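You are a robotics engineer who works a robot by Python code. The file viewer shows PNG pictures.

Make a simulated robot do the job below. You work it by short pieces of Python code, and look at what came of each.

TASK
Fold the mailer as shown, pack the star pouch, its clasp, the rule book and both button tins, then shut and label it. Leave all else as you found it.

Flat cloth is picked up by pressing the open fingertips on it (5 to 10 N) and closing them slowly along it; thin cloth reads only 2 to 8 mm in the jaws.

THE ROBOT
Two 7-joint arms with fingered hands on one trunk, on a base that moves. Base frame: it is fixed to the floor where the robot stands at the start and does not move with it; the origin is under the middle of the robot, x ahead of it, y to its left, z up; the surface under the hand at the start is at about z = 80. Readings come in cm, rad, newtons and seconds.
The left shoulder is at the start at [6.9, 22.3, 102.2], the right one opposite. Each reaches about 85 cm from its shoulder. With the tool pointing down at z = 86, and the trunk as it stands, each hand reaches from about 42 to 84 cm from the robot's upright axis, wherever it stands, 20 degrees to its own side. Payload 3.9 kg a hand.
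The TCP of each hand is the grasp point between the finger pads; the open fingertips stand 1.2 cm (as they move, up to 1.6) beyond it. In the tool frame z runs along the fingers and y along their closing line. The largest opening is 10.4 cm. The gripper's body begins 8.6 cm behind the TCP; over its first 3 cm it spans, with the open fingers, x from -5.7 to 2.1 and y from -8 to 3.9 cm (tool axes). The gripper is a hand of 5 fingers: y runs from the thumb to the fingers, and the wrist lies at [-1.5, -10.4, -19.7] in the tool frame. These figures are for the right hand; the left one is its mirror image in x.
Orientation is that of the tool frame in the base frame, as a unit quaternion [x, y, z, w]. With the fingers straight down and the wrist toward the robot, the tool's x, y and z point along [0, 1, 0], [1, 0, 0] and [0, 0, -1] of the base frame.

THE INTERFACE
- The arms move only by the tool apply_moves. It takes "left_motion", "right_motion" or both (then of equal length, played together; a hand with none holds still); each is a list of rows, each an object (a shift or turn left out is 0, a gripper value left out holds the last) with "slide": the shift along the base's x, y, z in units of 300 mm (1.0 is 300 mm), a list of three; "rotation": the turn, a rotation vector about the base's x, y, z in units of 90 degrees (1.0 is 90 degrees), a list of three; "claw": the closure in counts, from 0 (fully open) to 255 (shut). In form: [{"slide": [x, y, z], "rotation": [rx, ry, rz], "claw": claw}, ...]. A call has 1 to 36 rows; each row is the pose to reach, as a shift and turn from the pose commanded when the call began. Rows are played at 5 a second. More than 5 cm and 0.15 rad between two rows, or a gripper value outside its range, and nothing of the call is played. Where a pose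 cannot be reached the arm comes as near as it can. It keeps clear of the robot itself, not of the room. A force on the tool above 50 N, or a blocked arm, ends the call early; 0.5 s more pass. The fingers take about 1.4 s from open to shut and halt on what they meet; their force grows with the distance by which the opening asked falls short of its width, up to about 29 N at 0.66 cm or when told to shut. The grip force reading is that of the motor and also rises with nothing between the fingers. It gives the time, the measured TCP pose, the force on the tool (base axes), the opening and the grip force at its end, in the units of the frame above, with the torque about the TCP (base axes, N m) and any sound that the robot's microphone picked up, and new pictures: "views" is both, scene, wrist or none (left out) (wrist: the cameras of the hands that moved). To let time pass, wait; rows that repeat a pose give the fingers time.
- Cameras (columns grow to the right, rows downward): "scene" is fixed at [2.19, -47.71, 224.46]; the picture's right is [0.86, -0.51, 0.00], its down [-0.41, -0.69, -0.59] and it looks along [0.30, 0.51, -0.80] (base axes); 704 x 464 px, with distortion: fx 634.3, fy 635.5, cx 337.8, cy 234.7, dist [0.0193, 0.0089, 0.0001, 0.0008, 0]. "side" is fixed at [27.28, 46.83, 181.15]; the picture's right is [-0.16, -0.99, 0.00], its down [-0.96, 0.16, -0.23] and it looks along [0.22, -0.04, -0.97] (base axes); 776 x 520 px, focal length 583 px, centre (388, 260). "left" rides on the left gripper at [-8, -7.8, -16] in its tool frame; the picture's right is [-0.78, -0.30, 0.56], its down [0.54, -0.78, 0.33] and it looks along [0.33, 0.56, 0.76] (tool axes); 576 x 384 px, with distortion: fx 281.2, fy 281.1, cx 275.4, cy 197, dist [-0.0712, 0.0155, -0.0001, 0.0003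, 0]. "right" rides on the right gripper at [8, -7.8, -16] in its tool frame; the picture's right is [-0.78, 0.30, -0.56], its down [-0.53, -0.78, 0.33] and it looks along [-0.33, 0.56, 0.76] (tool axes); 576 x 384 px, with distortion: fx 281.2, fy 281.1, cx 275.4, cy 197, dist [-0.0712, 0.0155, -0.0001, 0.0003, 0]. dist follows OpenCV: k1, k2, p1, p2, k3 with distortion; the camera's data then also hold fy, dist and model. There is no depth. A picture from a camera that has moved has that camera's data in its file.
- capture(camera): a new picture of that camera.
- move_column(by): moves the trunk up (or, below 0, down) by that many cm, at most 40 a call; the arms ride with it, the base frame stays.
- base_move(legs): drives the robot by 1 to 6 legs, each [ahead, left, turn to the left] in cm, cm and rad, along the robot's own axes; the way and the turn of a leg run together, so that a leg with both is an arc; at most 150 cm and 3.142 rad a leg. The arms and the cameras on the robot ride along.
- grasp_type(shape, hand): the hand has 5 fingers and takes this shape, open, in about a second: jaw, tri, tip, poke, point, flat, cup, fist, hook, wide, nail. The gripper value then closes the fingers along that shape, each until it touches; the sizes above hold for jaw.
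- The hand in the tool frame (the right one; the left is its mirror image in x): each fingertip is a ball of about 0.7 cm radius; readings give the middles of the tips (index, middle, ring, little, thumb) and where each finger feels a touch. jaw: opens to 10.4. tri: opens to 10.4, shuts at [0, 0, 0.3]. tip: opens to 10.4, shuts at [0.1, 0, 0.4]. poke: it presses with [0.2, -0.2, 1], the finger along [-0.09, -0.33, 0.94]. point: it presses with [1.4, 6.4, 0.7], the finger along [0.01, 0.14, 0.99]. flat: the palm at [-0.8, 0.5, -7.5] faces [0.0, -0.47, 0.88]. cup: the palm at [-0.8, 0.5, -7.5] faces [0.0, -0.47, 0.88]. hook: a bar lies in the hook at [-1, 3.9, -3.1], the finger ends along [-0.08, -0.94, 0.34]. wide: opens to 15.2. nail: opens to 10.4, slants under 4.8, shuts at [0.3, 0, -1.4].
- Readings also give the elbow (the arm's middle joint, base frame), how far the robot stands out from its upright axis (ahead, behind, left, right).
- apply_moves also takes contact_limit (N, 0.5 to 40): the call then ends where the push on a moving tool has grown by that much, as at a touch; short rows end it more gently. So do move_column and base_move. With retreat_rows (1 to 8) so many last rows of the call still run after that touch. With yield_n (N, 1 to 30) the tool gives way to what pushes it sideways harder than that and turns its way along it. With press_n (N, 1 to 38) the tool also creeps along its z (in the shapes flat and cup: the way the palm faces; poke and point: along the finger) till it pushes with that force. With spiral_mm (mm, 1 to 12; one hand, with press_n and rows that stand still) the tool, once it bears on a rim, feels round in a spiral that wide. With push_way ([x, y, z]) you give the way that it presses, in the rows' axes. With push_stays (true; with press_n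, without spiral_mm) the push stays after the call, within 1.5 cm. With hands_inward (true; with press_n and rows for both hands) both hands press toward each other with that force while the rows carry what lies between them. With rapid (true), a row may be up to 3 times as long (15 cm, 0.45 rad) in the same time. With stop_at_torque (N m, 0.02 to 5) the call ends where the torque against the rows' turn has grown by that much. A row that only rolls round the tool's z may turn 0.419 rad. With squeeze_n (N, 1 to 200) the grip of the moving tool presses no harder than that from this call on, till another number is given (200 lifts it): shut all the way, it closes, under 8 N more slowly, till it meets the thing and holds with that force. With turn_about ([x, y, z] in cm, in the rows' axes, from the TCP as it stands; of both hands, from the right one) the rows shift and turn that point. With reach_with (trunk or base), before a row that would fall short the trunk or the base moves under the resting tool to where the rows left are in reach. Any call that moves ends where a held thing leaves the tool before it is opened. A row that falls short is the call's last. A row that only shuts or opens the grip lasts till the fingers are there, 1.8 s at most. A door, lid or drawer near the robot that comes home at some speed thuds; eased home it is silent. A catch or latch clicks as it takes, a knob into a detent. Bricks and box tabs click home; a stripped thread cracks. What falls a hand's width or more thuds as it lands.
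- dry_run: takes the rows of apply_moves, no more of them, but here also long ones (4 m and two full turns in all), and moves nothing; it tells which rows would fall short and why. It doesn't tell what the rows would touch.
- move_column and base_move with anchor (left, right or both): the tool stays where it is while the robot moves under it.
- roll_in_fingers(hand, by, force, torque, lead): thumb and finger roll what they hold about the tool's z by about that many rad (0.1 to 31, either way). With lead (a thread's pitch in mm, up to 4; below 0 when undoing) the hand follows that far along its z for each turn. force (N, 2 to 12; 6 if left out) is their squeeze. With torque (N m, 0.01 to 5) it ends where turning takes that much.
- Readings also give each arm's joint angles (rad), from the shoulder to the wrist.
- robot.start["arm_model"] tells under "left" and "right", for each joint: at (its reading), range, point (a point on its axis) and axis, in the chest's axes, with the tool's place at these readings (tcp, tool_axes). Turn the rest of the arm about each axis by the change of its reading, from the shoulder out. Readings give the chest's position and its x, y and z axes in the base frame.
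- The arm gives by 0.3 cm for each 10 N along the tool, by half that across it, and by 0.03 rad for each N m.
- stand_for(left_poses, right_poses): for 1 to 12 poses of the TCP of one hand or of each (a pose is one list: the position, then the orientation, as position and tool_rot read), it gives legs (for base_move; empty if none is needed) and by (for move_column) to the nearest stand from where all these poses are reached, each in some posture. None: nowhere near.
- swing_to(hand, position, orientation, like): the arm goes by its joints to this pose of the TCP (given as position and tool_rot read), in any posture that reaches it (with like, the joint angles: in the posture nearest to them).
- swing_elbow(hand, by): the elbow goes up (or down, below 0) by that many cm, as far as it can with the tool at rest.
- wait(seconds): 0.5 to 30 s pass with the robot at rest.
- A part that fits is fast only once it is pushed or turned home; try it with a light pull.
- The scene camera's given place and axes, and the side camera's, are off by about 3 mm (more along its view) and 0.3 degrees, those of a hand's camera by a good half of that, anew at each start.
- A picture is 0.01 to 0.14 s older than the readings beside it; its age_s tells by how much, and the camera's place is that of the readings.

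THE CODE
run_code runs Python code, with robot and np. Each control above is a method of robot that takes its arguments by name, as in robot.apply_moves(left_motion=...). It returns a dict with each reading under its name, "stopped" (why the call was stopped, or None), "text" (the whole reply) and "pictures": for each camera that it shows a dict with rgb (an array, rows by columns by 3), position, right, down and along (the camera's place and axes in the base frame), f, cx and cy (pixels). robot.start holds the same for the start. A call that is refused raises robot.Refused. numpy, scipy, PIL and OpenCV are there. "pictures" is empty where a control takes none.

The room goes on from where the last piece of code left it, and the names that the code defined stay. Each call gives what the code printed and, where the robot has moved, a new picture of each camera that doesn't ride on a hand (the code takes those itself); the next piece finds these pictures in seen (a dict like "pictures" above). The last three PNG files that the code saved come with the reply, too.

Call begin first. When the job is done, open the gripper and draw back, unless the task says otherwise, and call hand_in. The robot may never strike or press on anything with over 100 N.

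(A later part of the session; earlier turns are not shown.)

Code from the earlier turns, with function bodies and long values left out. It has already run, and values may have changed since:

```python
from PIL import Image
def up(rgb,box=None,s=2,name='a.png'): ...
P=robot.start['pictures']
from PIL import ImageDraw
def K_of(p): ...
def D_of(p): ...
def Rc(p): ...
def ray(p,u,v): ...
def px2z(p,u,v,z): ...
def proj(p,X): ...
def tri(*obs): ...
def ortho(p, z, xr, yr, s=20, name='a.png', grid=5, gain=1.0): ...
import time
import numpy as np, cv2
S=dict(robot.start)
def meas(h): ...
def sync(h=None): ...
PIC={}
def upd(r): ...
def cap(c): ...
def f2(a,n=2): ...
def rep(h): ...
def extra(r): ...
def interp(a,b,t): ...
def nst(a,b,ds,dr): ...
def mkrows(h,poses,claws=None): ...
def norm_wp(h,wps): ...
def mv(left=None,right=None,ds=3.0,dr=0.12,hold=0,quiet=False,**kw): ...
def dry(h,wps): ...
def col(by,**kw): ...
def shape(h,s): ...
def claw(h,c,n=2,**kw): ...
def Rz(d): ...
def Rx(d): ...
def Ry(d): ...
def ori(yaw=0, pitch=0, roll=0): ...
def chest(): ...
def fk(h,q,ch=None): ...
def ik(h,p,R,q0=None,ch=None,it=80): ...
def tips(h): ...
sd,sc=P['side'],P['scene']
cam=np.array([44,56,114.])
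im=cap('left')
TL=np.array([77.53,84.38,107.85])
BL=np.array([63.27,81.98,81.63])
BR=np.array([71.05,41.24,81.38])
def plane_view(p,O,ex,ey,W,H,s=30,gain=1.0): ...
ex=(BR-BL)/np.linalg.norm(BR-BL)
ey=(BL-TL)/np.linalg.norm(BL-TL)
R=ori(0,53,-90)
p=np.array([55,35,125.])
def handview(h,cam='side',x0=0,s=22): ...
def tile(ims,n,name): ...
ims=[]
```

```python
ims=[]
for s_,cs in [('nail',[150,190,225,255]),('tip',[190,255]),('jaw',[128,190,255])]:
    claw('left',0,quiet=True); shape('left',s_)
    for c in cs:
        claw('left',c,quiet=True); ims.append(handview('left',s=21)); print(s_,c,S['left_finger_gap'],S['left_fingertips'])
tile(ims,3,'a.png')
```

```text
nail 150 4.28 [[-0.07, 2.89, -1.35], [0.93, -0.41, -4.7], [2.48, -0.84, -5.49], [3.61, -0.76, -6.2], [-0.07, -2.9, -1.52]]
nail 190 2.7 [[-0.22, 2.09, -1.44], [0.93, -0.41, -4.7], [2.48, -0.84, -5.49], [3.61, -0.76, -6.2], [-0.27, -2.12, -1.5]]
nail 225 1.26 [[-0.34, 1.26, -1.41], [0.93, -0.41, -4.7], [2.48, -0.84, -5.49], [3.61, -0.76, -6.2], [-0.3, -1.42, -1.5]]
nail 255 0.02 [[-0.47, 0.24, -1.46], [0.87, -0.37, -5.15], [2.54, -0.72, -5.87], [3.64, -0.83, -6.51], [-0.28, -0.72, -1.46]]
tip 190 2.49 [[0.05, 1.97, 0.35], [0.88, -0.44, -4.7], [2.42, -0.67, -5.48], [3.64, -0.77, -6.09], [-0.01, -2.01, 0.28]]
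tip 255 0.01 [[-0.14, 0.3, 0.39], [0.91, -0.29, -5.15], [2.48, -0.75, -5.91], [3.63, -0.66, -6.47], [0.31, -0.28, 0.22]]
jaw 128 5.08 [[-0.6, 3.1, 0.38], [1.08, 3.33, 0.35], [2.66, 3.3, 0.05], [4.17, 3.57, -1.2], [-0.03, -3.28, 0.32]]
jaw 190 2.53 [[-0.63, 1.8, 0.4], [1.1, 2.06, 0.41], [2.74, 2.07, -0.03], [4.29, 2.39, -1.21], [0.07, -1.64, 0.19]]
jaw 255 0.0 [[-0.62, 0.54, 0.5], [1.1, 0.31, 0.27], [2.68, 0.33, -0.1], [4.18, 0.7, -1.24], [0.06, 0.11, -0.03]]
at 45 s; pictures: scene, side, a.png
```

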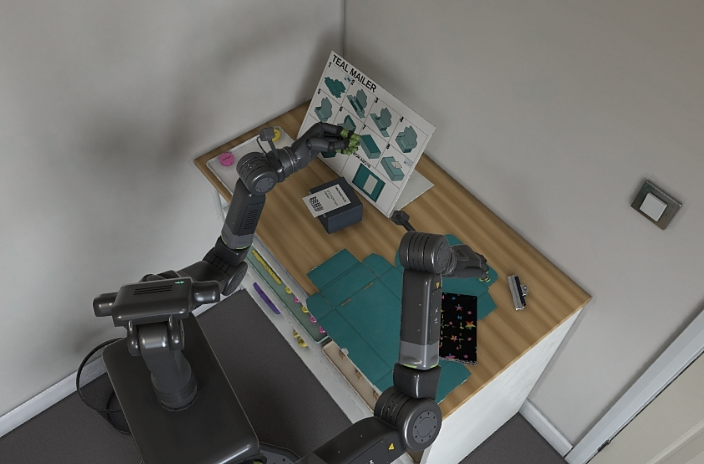

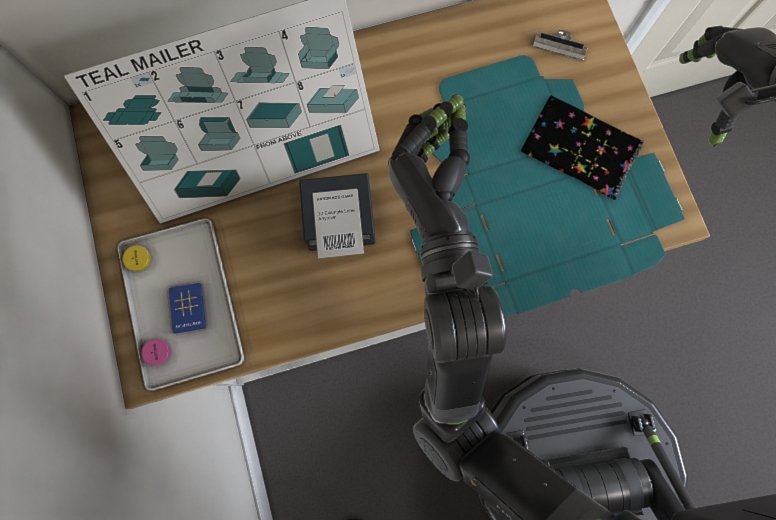

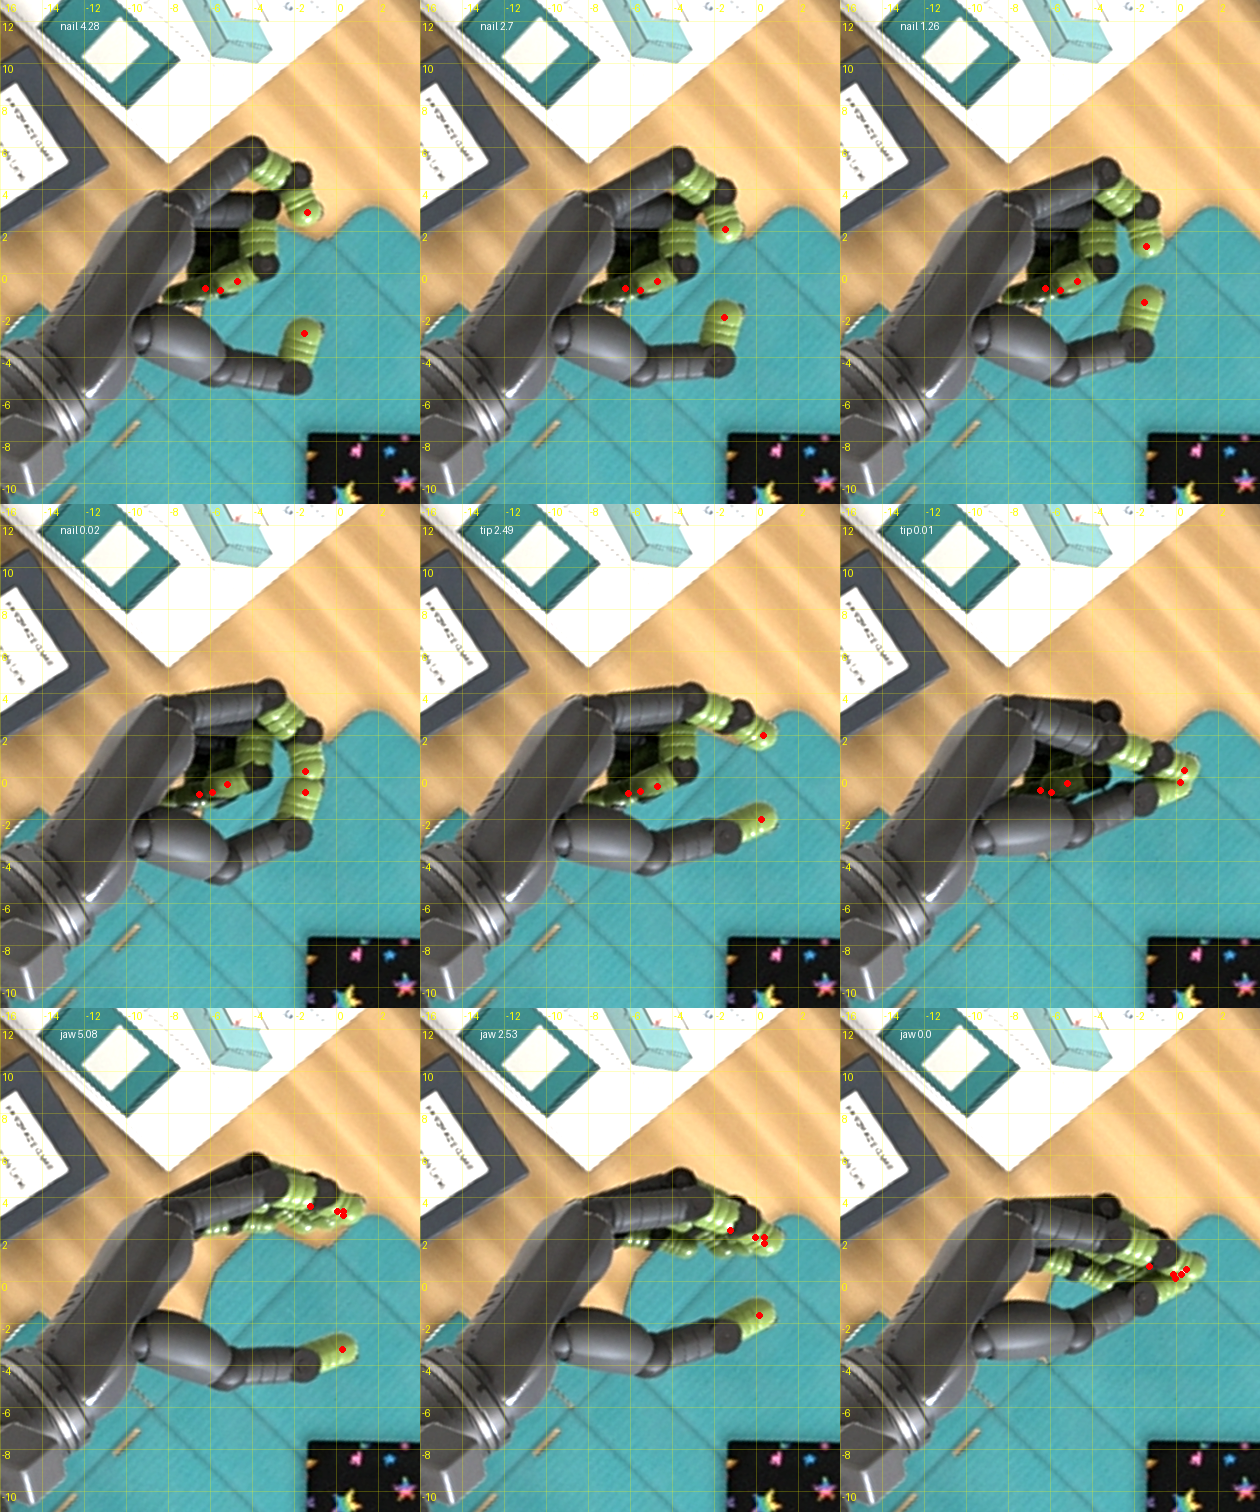

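```python
claw('left',0,quiet=True); shape('left','poke')
R=ori(10,0,0)
print(ik('left',[46,50,83],R), ik('left',[66.5,4,82],ori(-39)))
mv(left=[([48,45,110],ori(5,20,-20)),([45,50,95],R),([45,50,84],R)])
r=mv(left=([45,50,80],R),ds=0.25,contact_limit=2)
print(r['text']); print(tips('left'))
```

```text
(array([ 0.11253952,  0.95417324,  0.02539769,  1.62884287,  0.81772937,
       -1.07495056,  0.23386029]), 0.000794885022759779, 3.259617830406328e-05) (array([ 1.12100135,  0.07878233, -0.90834368,  0.66883634,  0.99073947,
       -0.90518387, -0.30775306]), 0.00842086971232726, 0.00013761480251061348)
   > left joints allow a turn about the tool's z of: [2.269, -1.571]
L pos [45.12, 50.01, 84.38] F [0.1, 0.3, -0.6] gap 0.0 gf 0.0 q [0.06, 0.97, 0.09, 1.7, 0.82, -1.12, 0.26]
   > left joints allow a turn about the tool's z of: [2.094, -3.142]
   > stopped in row 15 (left hand): the force on the tool changed by as much as was asked; the commanded pose now lies on the row's line, as far along as the tool got
L pos [45.01, 49.87, 81.11] F [-0.2, 0.5, 1.0] gap 0.0 gf 0.1 q [0.04, 0.92, 0.06, 1.66, 0.78, -1.05, 0.24]
time_s: 61.4
left_position: [45.01, 49.87, 81.11]
left_tool_rot: [0.64, 0.768, -0.002, -0.002]
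left_contact_force: [-0.2, 0.5, 1.0]
left_wrist_torque: [-0.01, -0.01, 0.0]
left_finger_gap: 0.0
left_gripper_force: 0.1
left_shape: poke
left_fingertips: [[-0.16, 0.03, 0.33], [0.92, -0.35, -4.68], [2.47, -0.65, -5.63], [3.69, -0.9, -6.17], [-0.56, -0.24, -4.15]]
left_joint angles: [0.045, 0.925, 0.059, 1.655, 0.782, -1.054, 0.241]
left_elbow: [4.38, 48.36, 98.7]
right_position: [57.67, 0.91, 112.96]
right_tool_rot: [0.707, 0.707, -0.001, -0.003]
right_contact_force: [0.2, 0.0, -0.5]
right_wrist_torque: [0.01, 0.01, 0.0]
right_finger_gap: 10.37
right_gripper_force: 0.1
right_shape: jaw
right_fingertips: [[0.56, 5.81, 0.23], [-1.06, 5.89, 0.49], [-2.79, 5.9, 0.01], [-4.21, 5.71, -1.88], [-0.06, -5.89, 0.31]]
right_joint angles: [1.358, -0.073, -0.632, 1.326, 0.36, -1.916, 0.681]
right_elbow: [33.77, -18.49, 112.33]
left joints allow a turn about the tool's z of: [2.094, -3.142]
trunk travel left (down, up): [-30.1, 9.1]
robot x, y, heading: [-0.22, 0.03, -0.001]
stands out: [65.4, 36.7, 56.4, 28.1]
chest position: [-1.94, 0.34, 118.74]
chest axes: [[0.9995, -0.0001, -0.0325], [0.0, 1.0, -0.0023], [0.0325, 0.0023, 0.9995]]
stopped in row 15 (left hand): the force on the tool changed by as much as was asked; the commanded pose now lies on the row's line, as far along as the tool got
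[[45.06650033 49.71786367 80.77975426]
 [44.52621569 50.71420143 85.79236871]
 [43.95698597 52.18518054 86.74483811]
 [43.49413307 53.34037573 87.28686326]
 [44.89830712 49.27802792 85.26099913]]
at 61 s; pictures: scene, side
```

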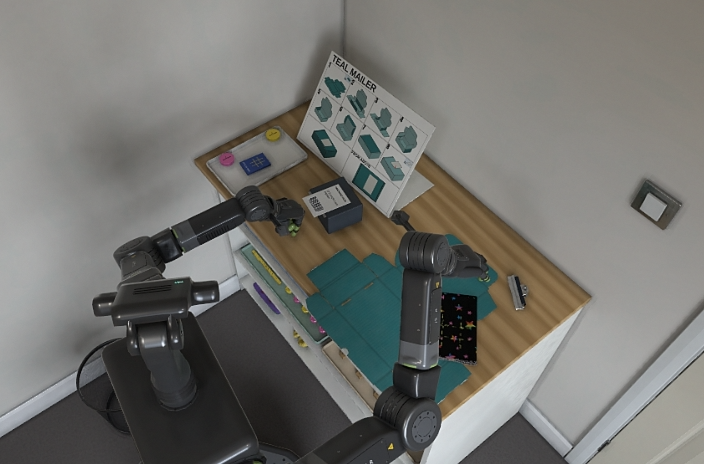

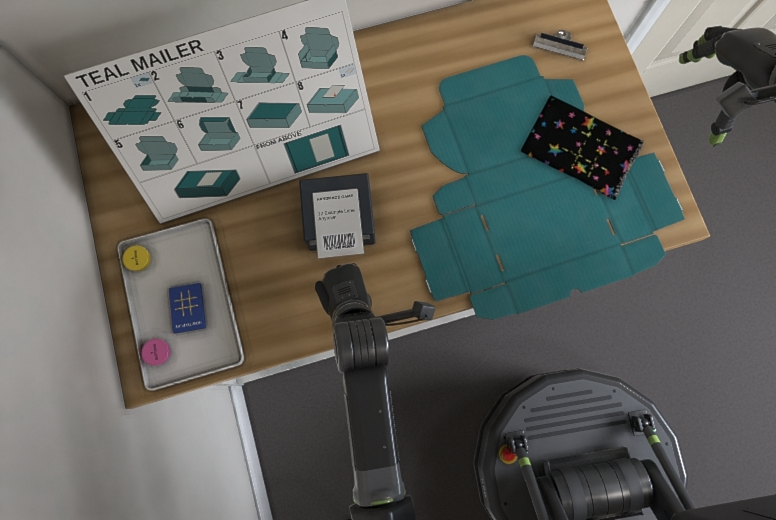

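```python
def touch(h,xy,R,z0,z1,lim=2,ds=0.25):
    mv(**{h:([xy[0],xy[1],z0],R)},quiet=True)
    r=mv(**{h:([xy[0],xy[1],z1],R)},ds=ds,contact_limit=lim,quiet=True)
    print('touch',xy,'tip',f2(tips(h)[0]),S[h+'_contact_force'])
mv(left=([45,50,92],None),right=([50,-30,108],ori(0,20)))
R=ori(-10)
mv(left=([52,18,90],R),quiet=True)
touch('left',[52,18],R,83,80)
im=cap('left'); up(im['rgb'],None,2.2,'a.png')
mv(left=[([52,18,88],R),([66,4,88],ori(-39))])
touch('left',[66,4],ori(-39),83.5,80)
mv(left=([66,4,90],None),quiet=True)
im=cap('left'); up(im['rgb'],None,2.2,'b.png')
```

```text
> left joints allow a turn about the tool's z of: [2.967, -1.222]
   > right joints allow a turn about the tool's z of: [2.094, -3.665]
L pos [45.03, 49.98, 92.13] F [-0.5, -0.1, 0.2] gap 0.0 gf 0.1 q [0.13, 1.07, 0.14, 1.78, 0.92, -1.27, 0.3]
R pos [49.58, -30.16, 108.17] F [0.2, 0.1, -0.7] gap 10.37 gf 0.1 q [0.77, 1.02, -0.37, 2.18, 0.76, -1.42, 0.7]
   > left_touch: [[-0.5, 0.43, 1.03], -, -, -, -]
   > left joints allow a turn about the tool's z of: [3.142, -1.92]
   > stopped in row 8 (left hand): the force on the tool changed by as much as was asked; the commanded pose now lies on the row's line, as far along as the tool got
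touch [52, 18] tip [51.92, 17.76, 81.12] [-0.2, 0.6, 0.4]
   > left joints allow a turn about the tool's z of: [0.524, -1.571]
L pos [65.9, 3.97, 87.89] F [0.6, -0.9, -0.1] gap 0.0 gf 0.0 q [1.08, 0.09, -0.68, 0.89, 0.79, -1.13, -0.25]
   > left joints allow a turn about the tool's z of: [0.349, -1.396]
   > stopped in row 11 (left hand): the force on the tool changed by as much as was asked; the commanded pose now lies on the row's line, as far along as the tool got
touch [66, 4] tip [65.91, 3.95, 81.19] [0.1, -0.4, 0.6]
at 79 s; pictures: scene, side, a.png, b.png
```

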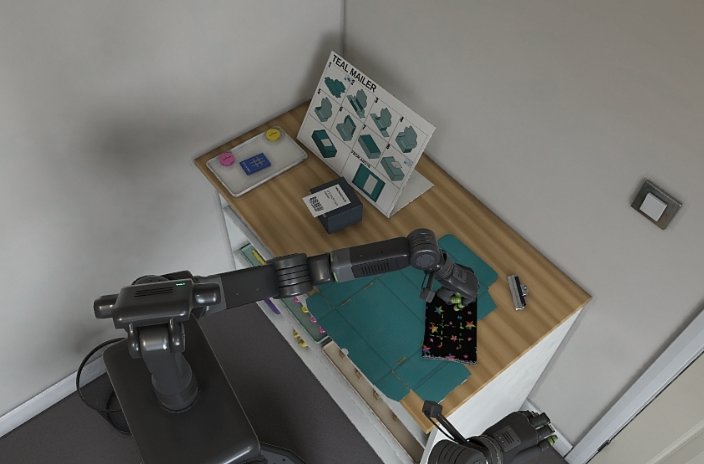

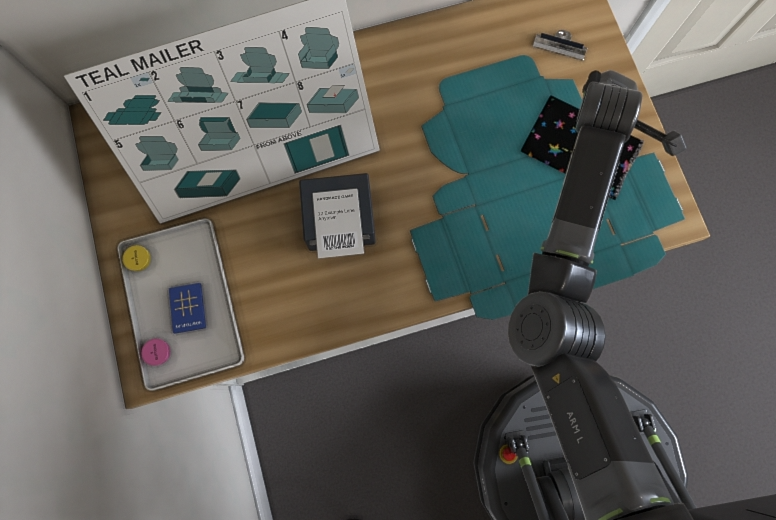

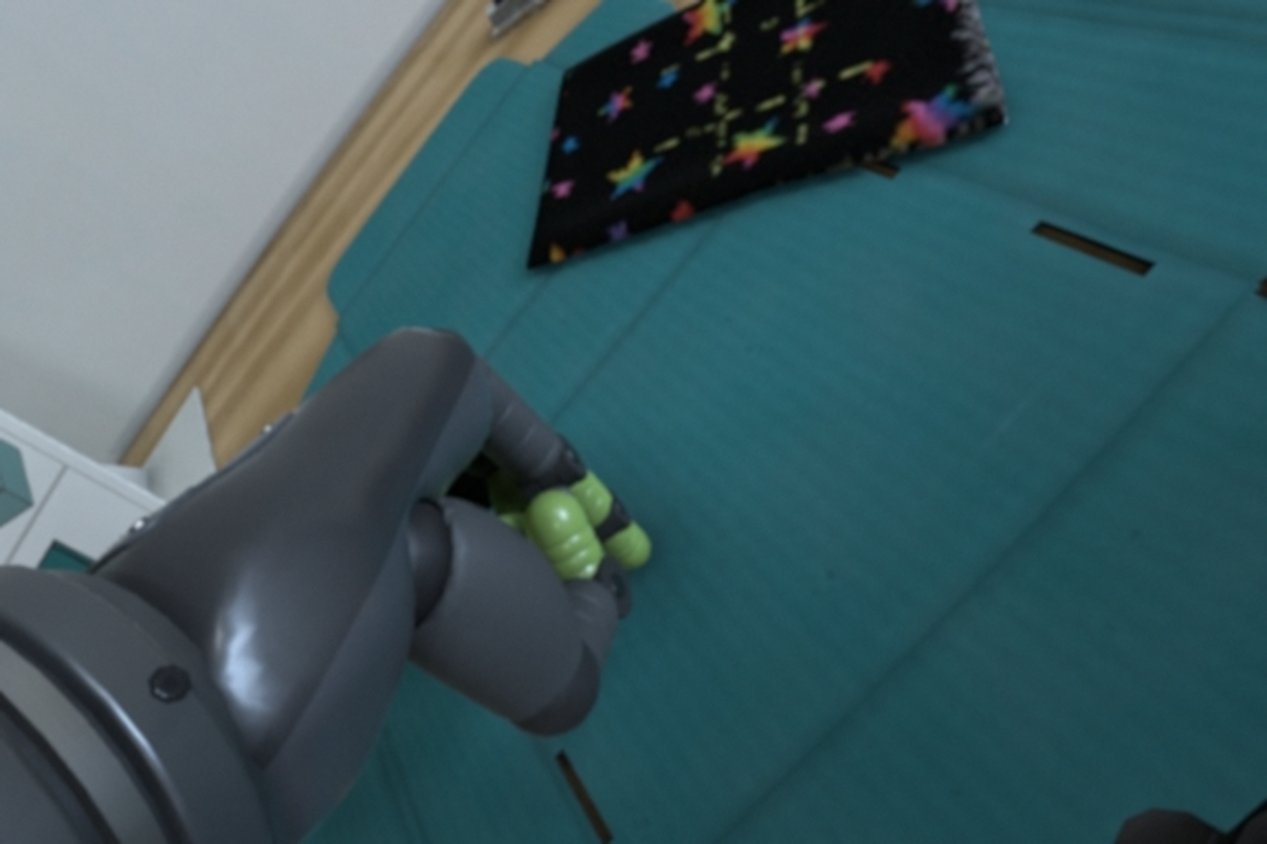

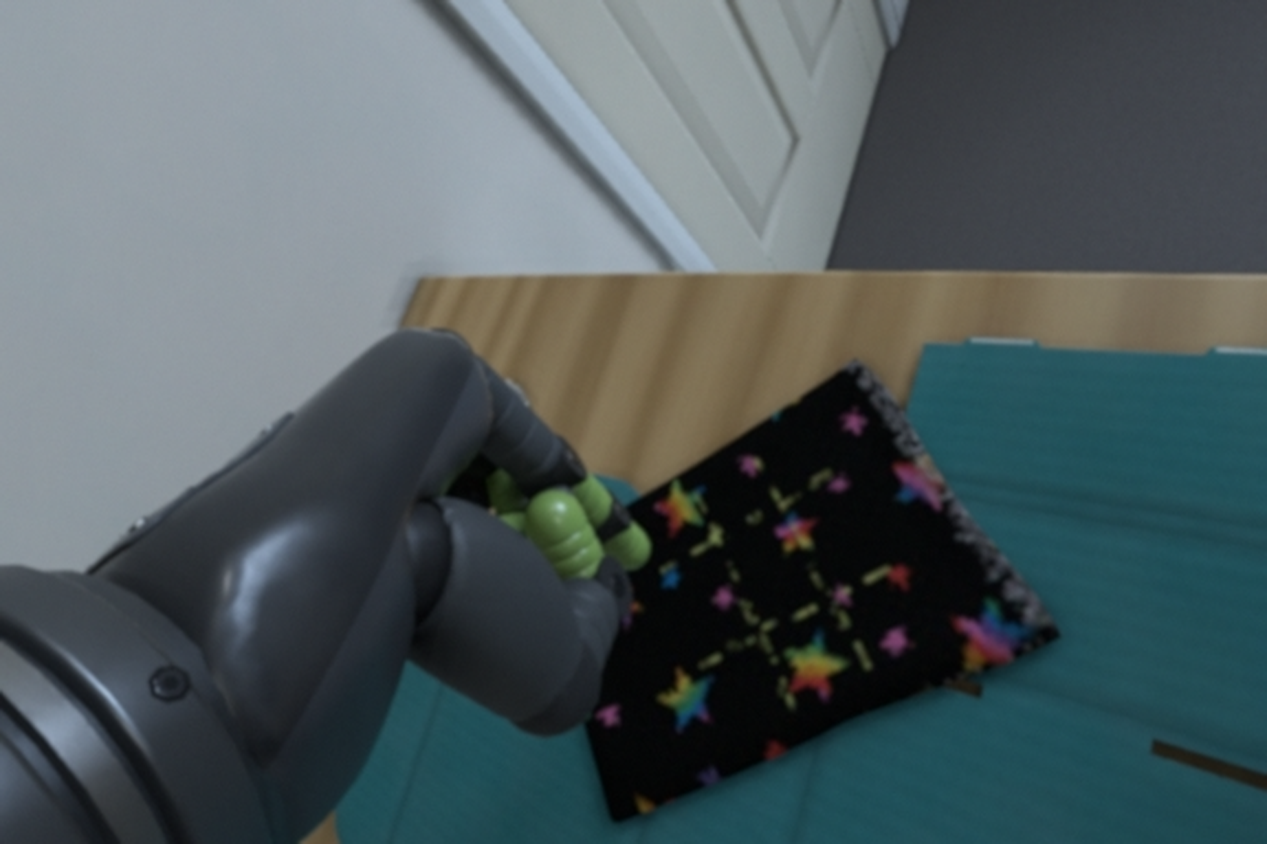

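```python
shape('left','jaw')
R=ori(-39)
mv(left=[([66.8,4.0,86],R,100),([66.8,4.0,83.5],R,100)],hold=3)
r=mv(left=([66.8,4.0,80.5],R),ds=0.25,contact_limit=3)
im=cap('left'); up(im['rgb'],None,2.2,'a.png')
r=mv(left=[(None,None,100)]*3+[(None,None,c) for c in np.linspace(105,255,16)]+[(None,None,255)]*3,press_n=6,squeeze_n=15)
print(S['left_fingertips'])
im=cap('left'); up(im['rgb'],None,2.2,'b.png')
p,_=meas('left')
mv(left=(p+[0,0,4],R),ds=0.8)
im=cap('left'); up(im['rgb'],None,2.2,'c.png')
```

```text
> left_mean force: [0.06, 0.28, -0.33]
   > right_mean force: [0.02, 0.45, 0.33]
   > left joints allow a turn about the tool's z of: [0.175, -1.396]
L pos [66.86, 3.89, 83.55] F [0.1, 0.8, -0.9] gap 6.42 gf 0.1 q [1.08, 0.03, -0.65, 0.69, 0.79, -1.0, -0.36]
   > left joints allow a turn about the tool's z of: [0.175, -1.222]
   > stopped in row 10 (left hand): the force on the tool changed by as much as was asked; the commanded pose now lies on the row's line, as far along as the tool got
L pos [66.74, 3.76, 81.43] F [-1.2, -0.6, 0.5] gap 6.42 gf 0.0 q [1.06, 0.01, -0.65, 0.64, 0.79, -0.96, -0.39]
   > left_mean force: [0.66, -0.91, 5.48]
   > left_touch: [[-0.7, 1.18, 0.88], -, -, -, -]
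   > right_mean force: [-0.06, 0.02, -0.03]
   > left joints allow a turn about the tool's z of: [0.175, -1.222]
L pos [66.85, 3.8, 81.25] F [-0.5, -1.4, 6.0] gap 1.0 gf 14.7 q [1.06, 0.01, -0.65, 0.62, 0.8, -0.94, -0.41]
[[-0.55, 1.26, 0.38], [1.04, 0.99, 0.19], [2.67, 0.84, 0.09], [4.32, 1.05, -1.19], [-0.24, -0.08, 0.01]]
   > left joints allow a turn about the tool's z of: [0.349, -1.396]
L pos [66.76, 4.0, 84.86] F [0.7, -0.5, 0.3] gap 0.67 gf 14.1 q [1.08, 0.04, -0.65, 0.74, 0.77, -1.04, -0.35]
at 94 s; pictures: scene, side, a.png, b.png, c.png
```

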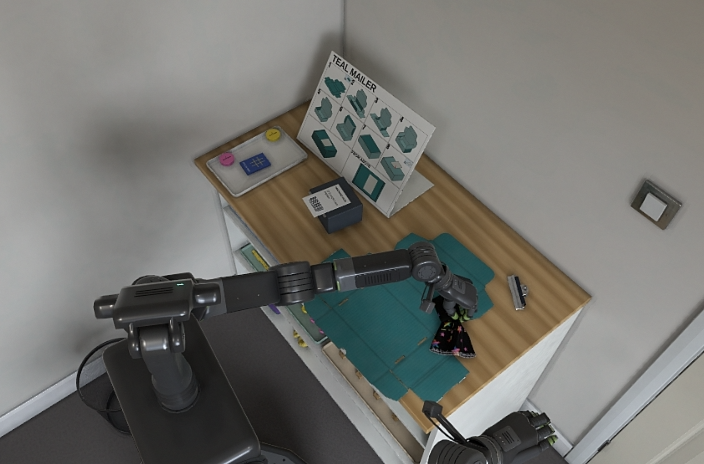

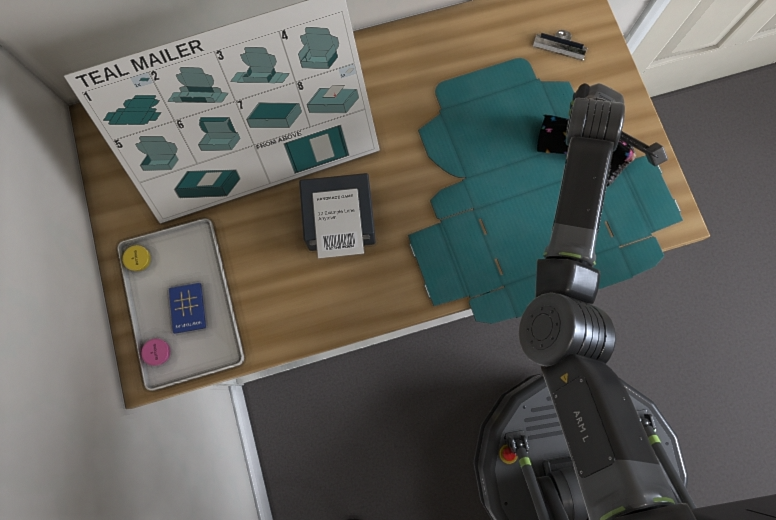

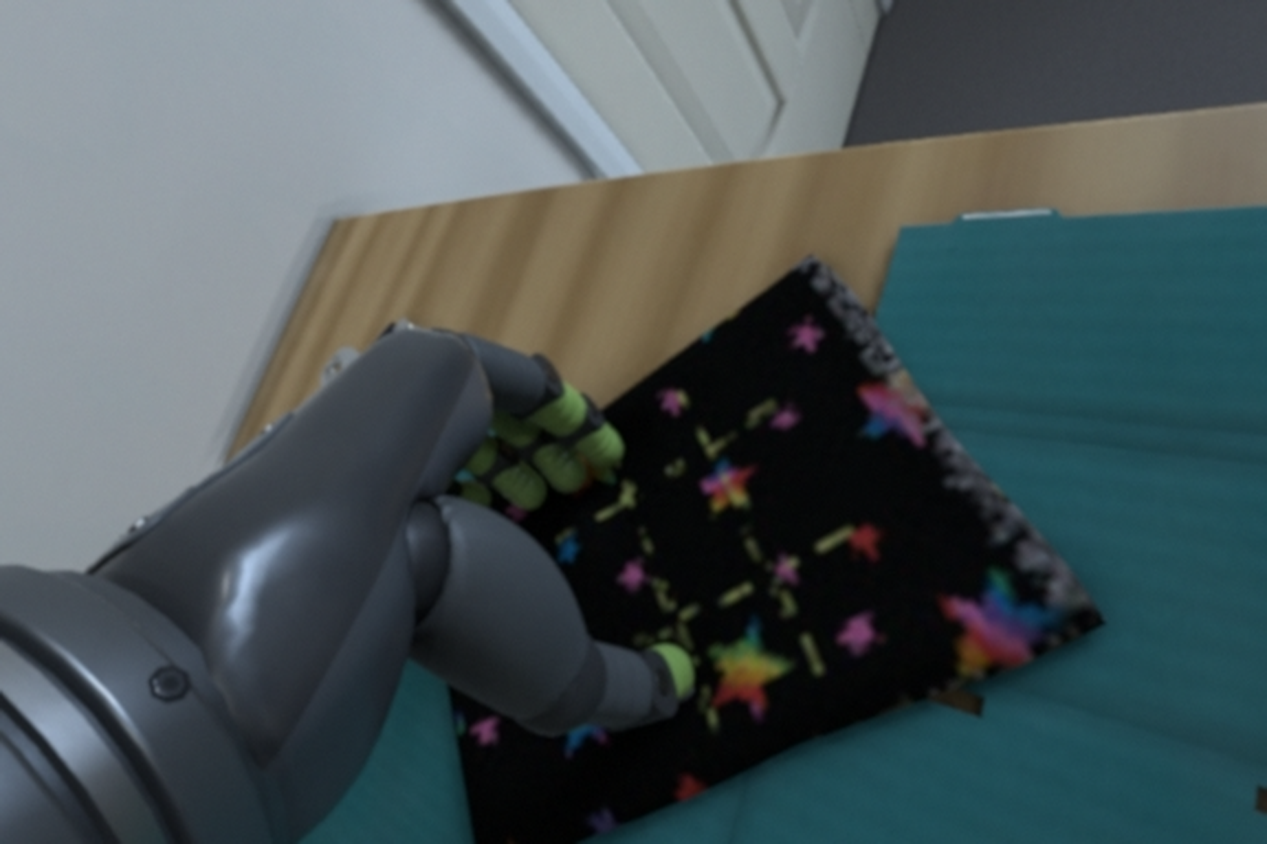

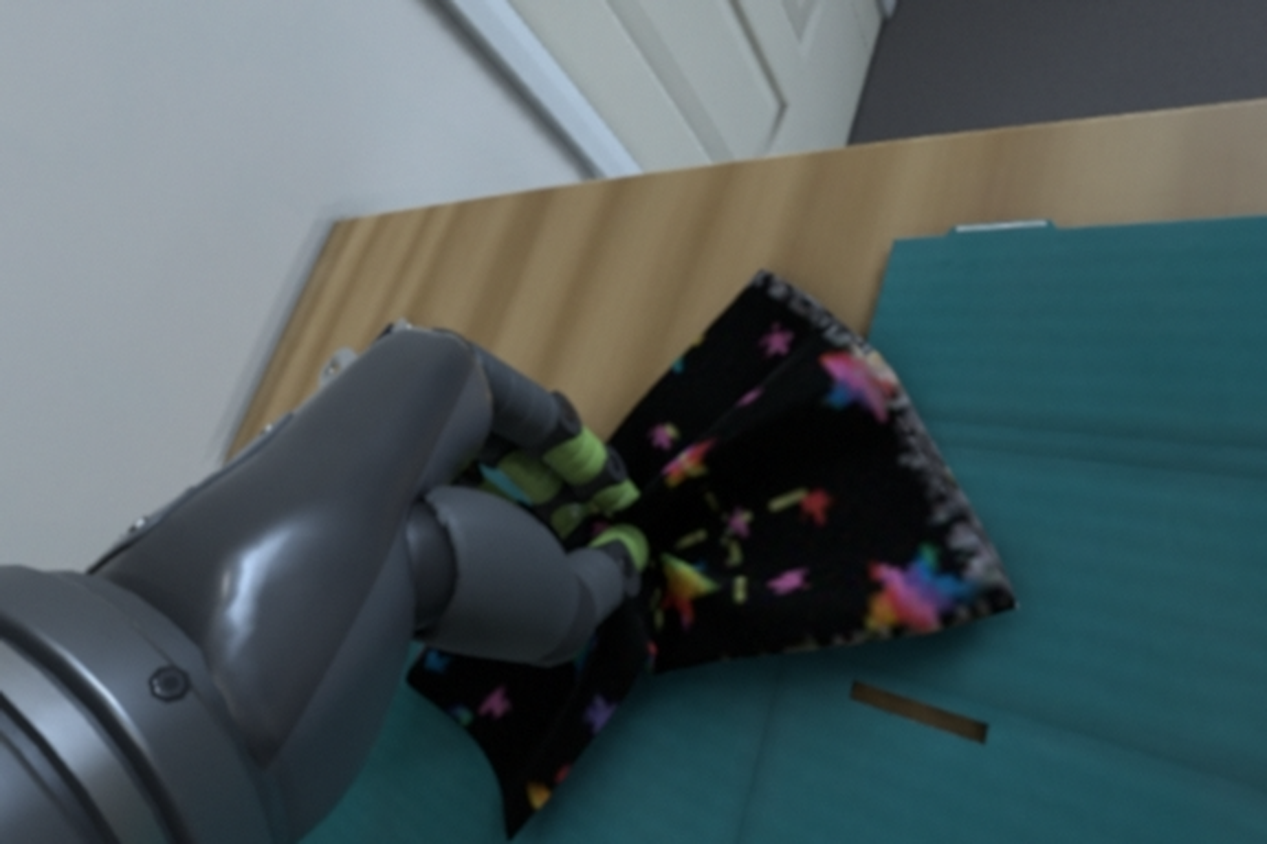

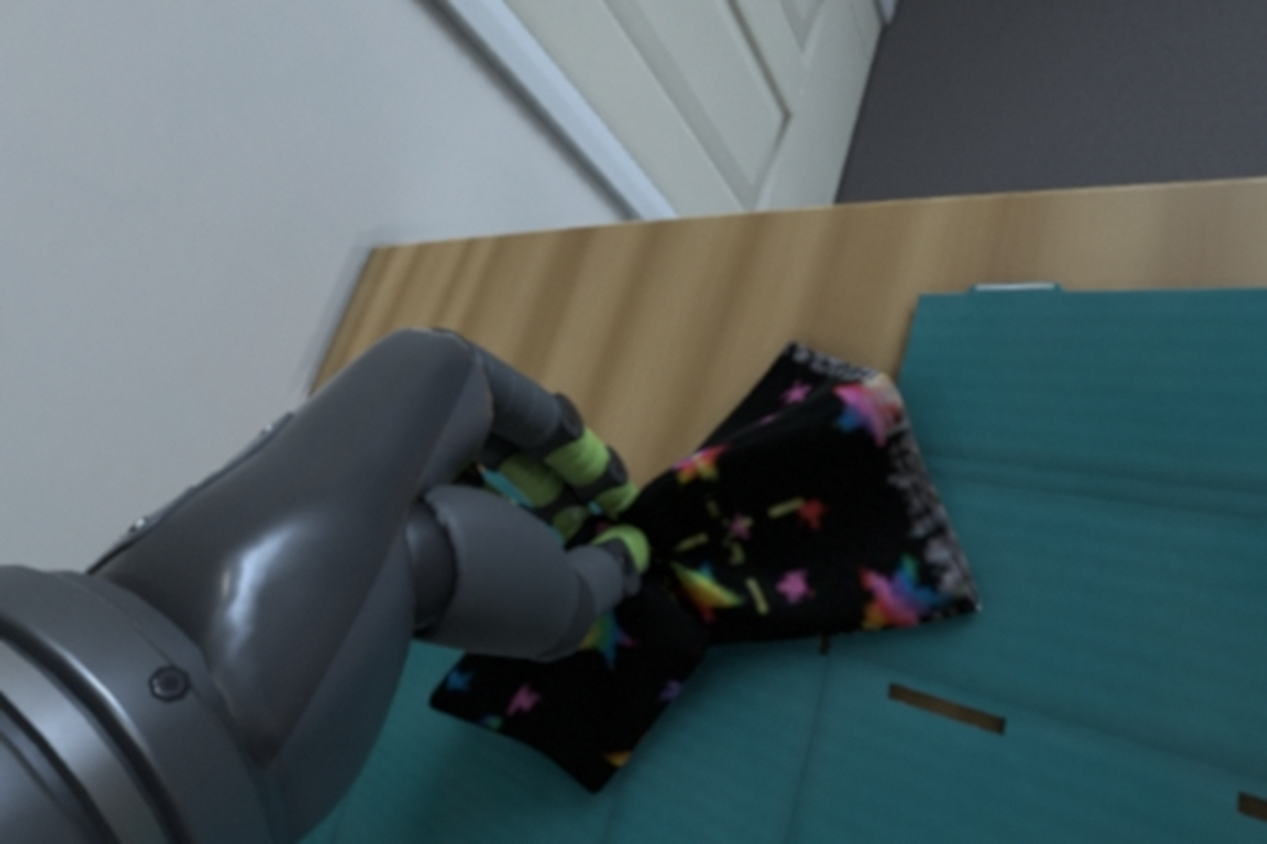

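```python
t0=time.time()
mv(left=[([66.8,4,98],None),([50,30,99],ori(-10)),([44,45,99],ori(8)),([44,60,98],ori(8)),([44,60,90],ori(8))],ds=2.5)
im=cap('left'); up(im['rgb'],None,2.2,'a.png')
print(time.time()-t0)
```

```text
> left joints allow a turn about the tool's z of: [1.222, -1.745]
   > left joints allow a turn about the tool's z of: [1.222, -2.793]
L pos [43.86, 60.22, 89.68] F [0.0, 1.0, 1.2] gap 0.61 gf 15.3 q [0.15, 0.99, 0.32, 1.44, 1.0, -1.24, -0.16]
61.45694184303284
at 104 s; pictures: scene, side, a.png
```

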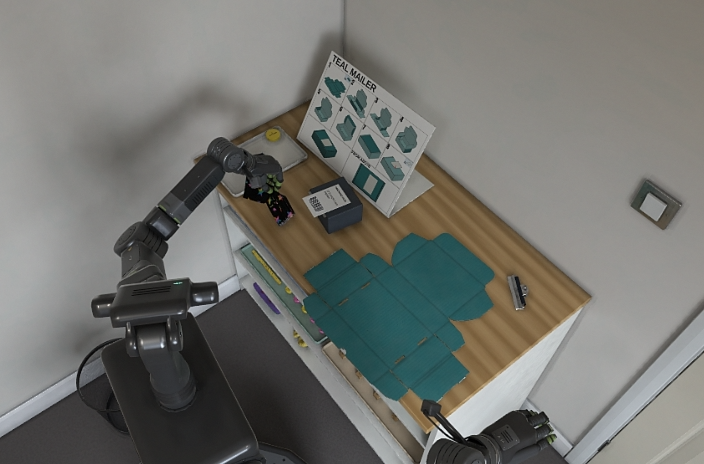

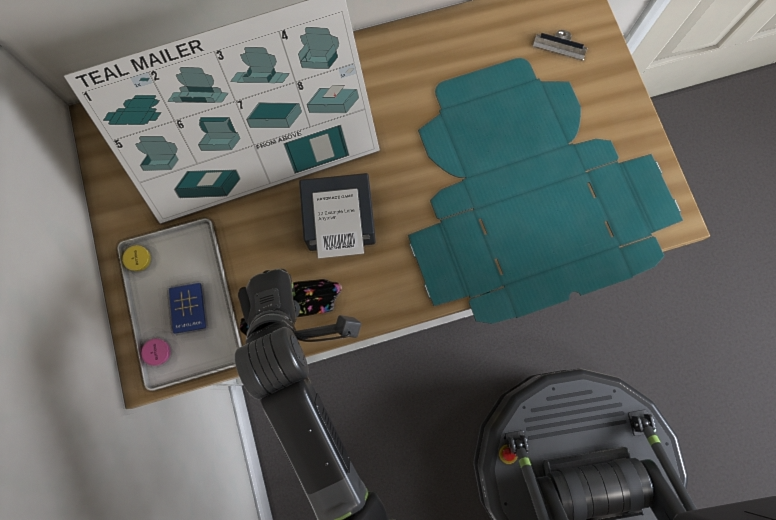

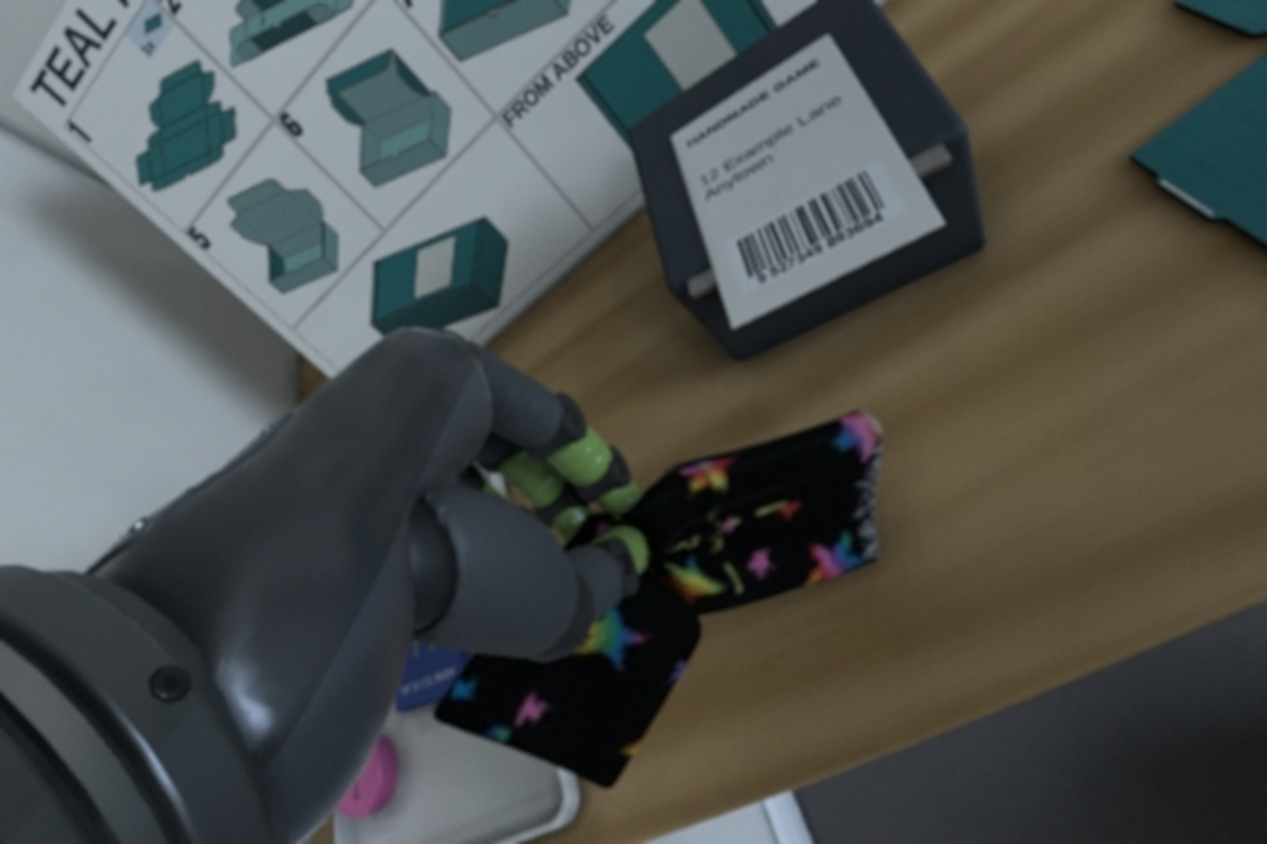

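```python
t0=time.time()
mv(left=([44.5,60,81.5],ori(8)),ds=1.0)
mv(left=[(None,None,c) for c in np.linspace(240,100,8)])
mv(left=([44.5,60,95],None),ds=2.5)
im=cap('left'); up(im['rgb'],None,2.2,'a.png')
ortho(cap('side'),80.3,(30,95),(-18,45),21,'b.png',gain=1.3)
print(time.time()-t0)
```

```text
> left joints allow a turn about the tool's z of: [1.047, -2.443]
L pos [44.44, 60.23, 81.43] F [-0.5, 0.1, 1.5] gap 0.61 gf 14.8 q [0.15, 0.88, 0.25, 1.3, 0.96, -1.07, -0.26]
   > left_mean force: [0.12, -0.07, 1.62]
   > right_mean force: [-0.1, -0.04, 0.03]
   > left joints allow a turn about the tool's z of: [1.047, -2.443]
L pos [44.47, 60.21, 81.2] F [-0.3, 0.5, 1.2] gap 4.48 gf 2.1 q [0.15, 0.88, 0.25, 1.3, 0.96, -1.07, -0.26]
   > left joints allow a turn about the tool's z of: [1.396, -1.571]
L pos [44.27, 60.19, 94.6] F [0.2, -0.5, -0.1] gap 6.37 gf 0.1 q [0.22, 1.06, 0.3, 1.46, 1.04, -1.33, -0.12]
67.1285629272461
at 113 s; pictures: scene, side, a.png, b.png
```

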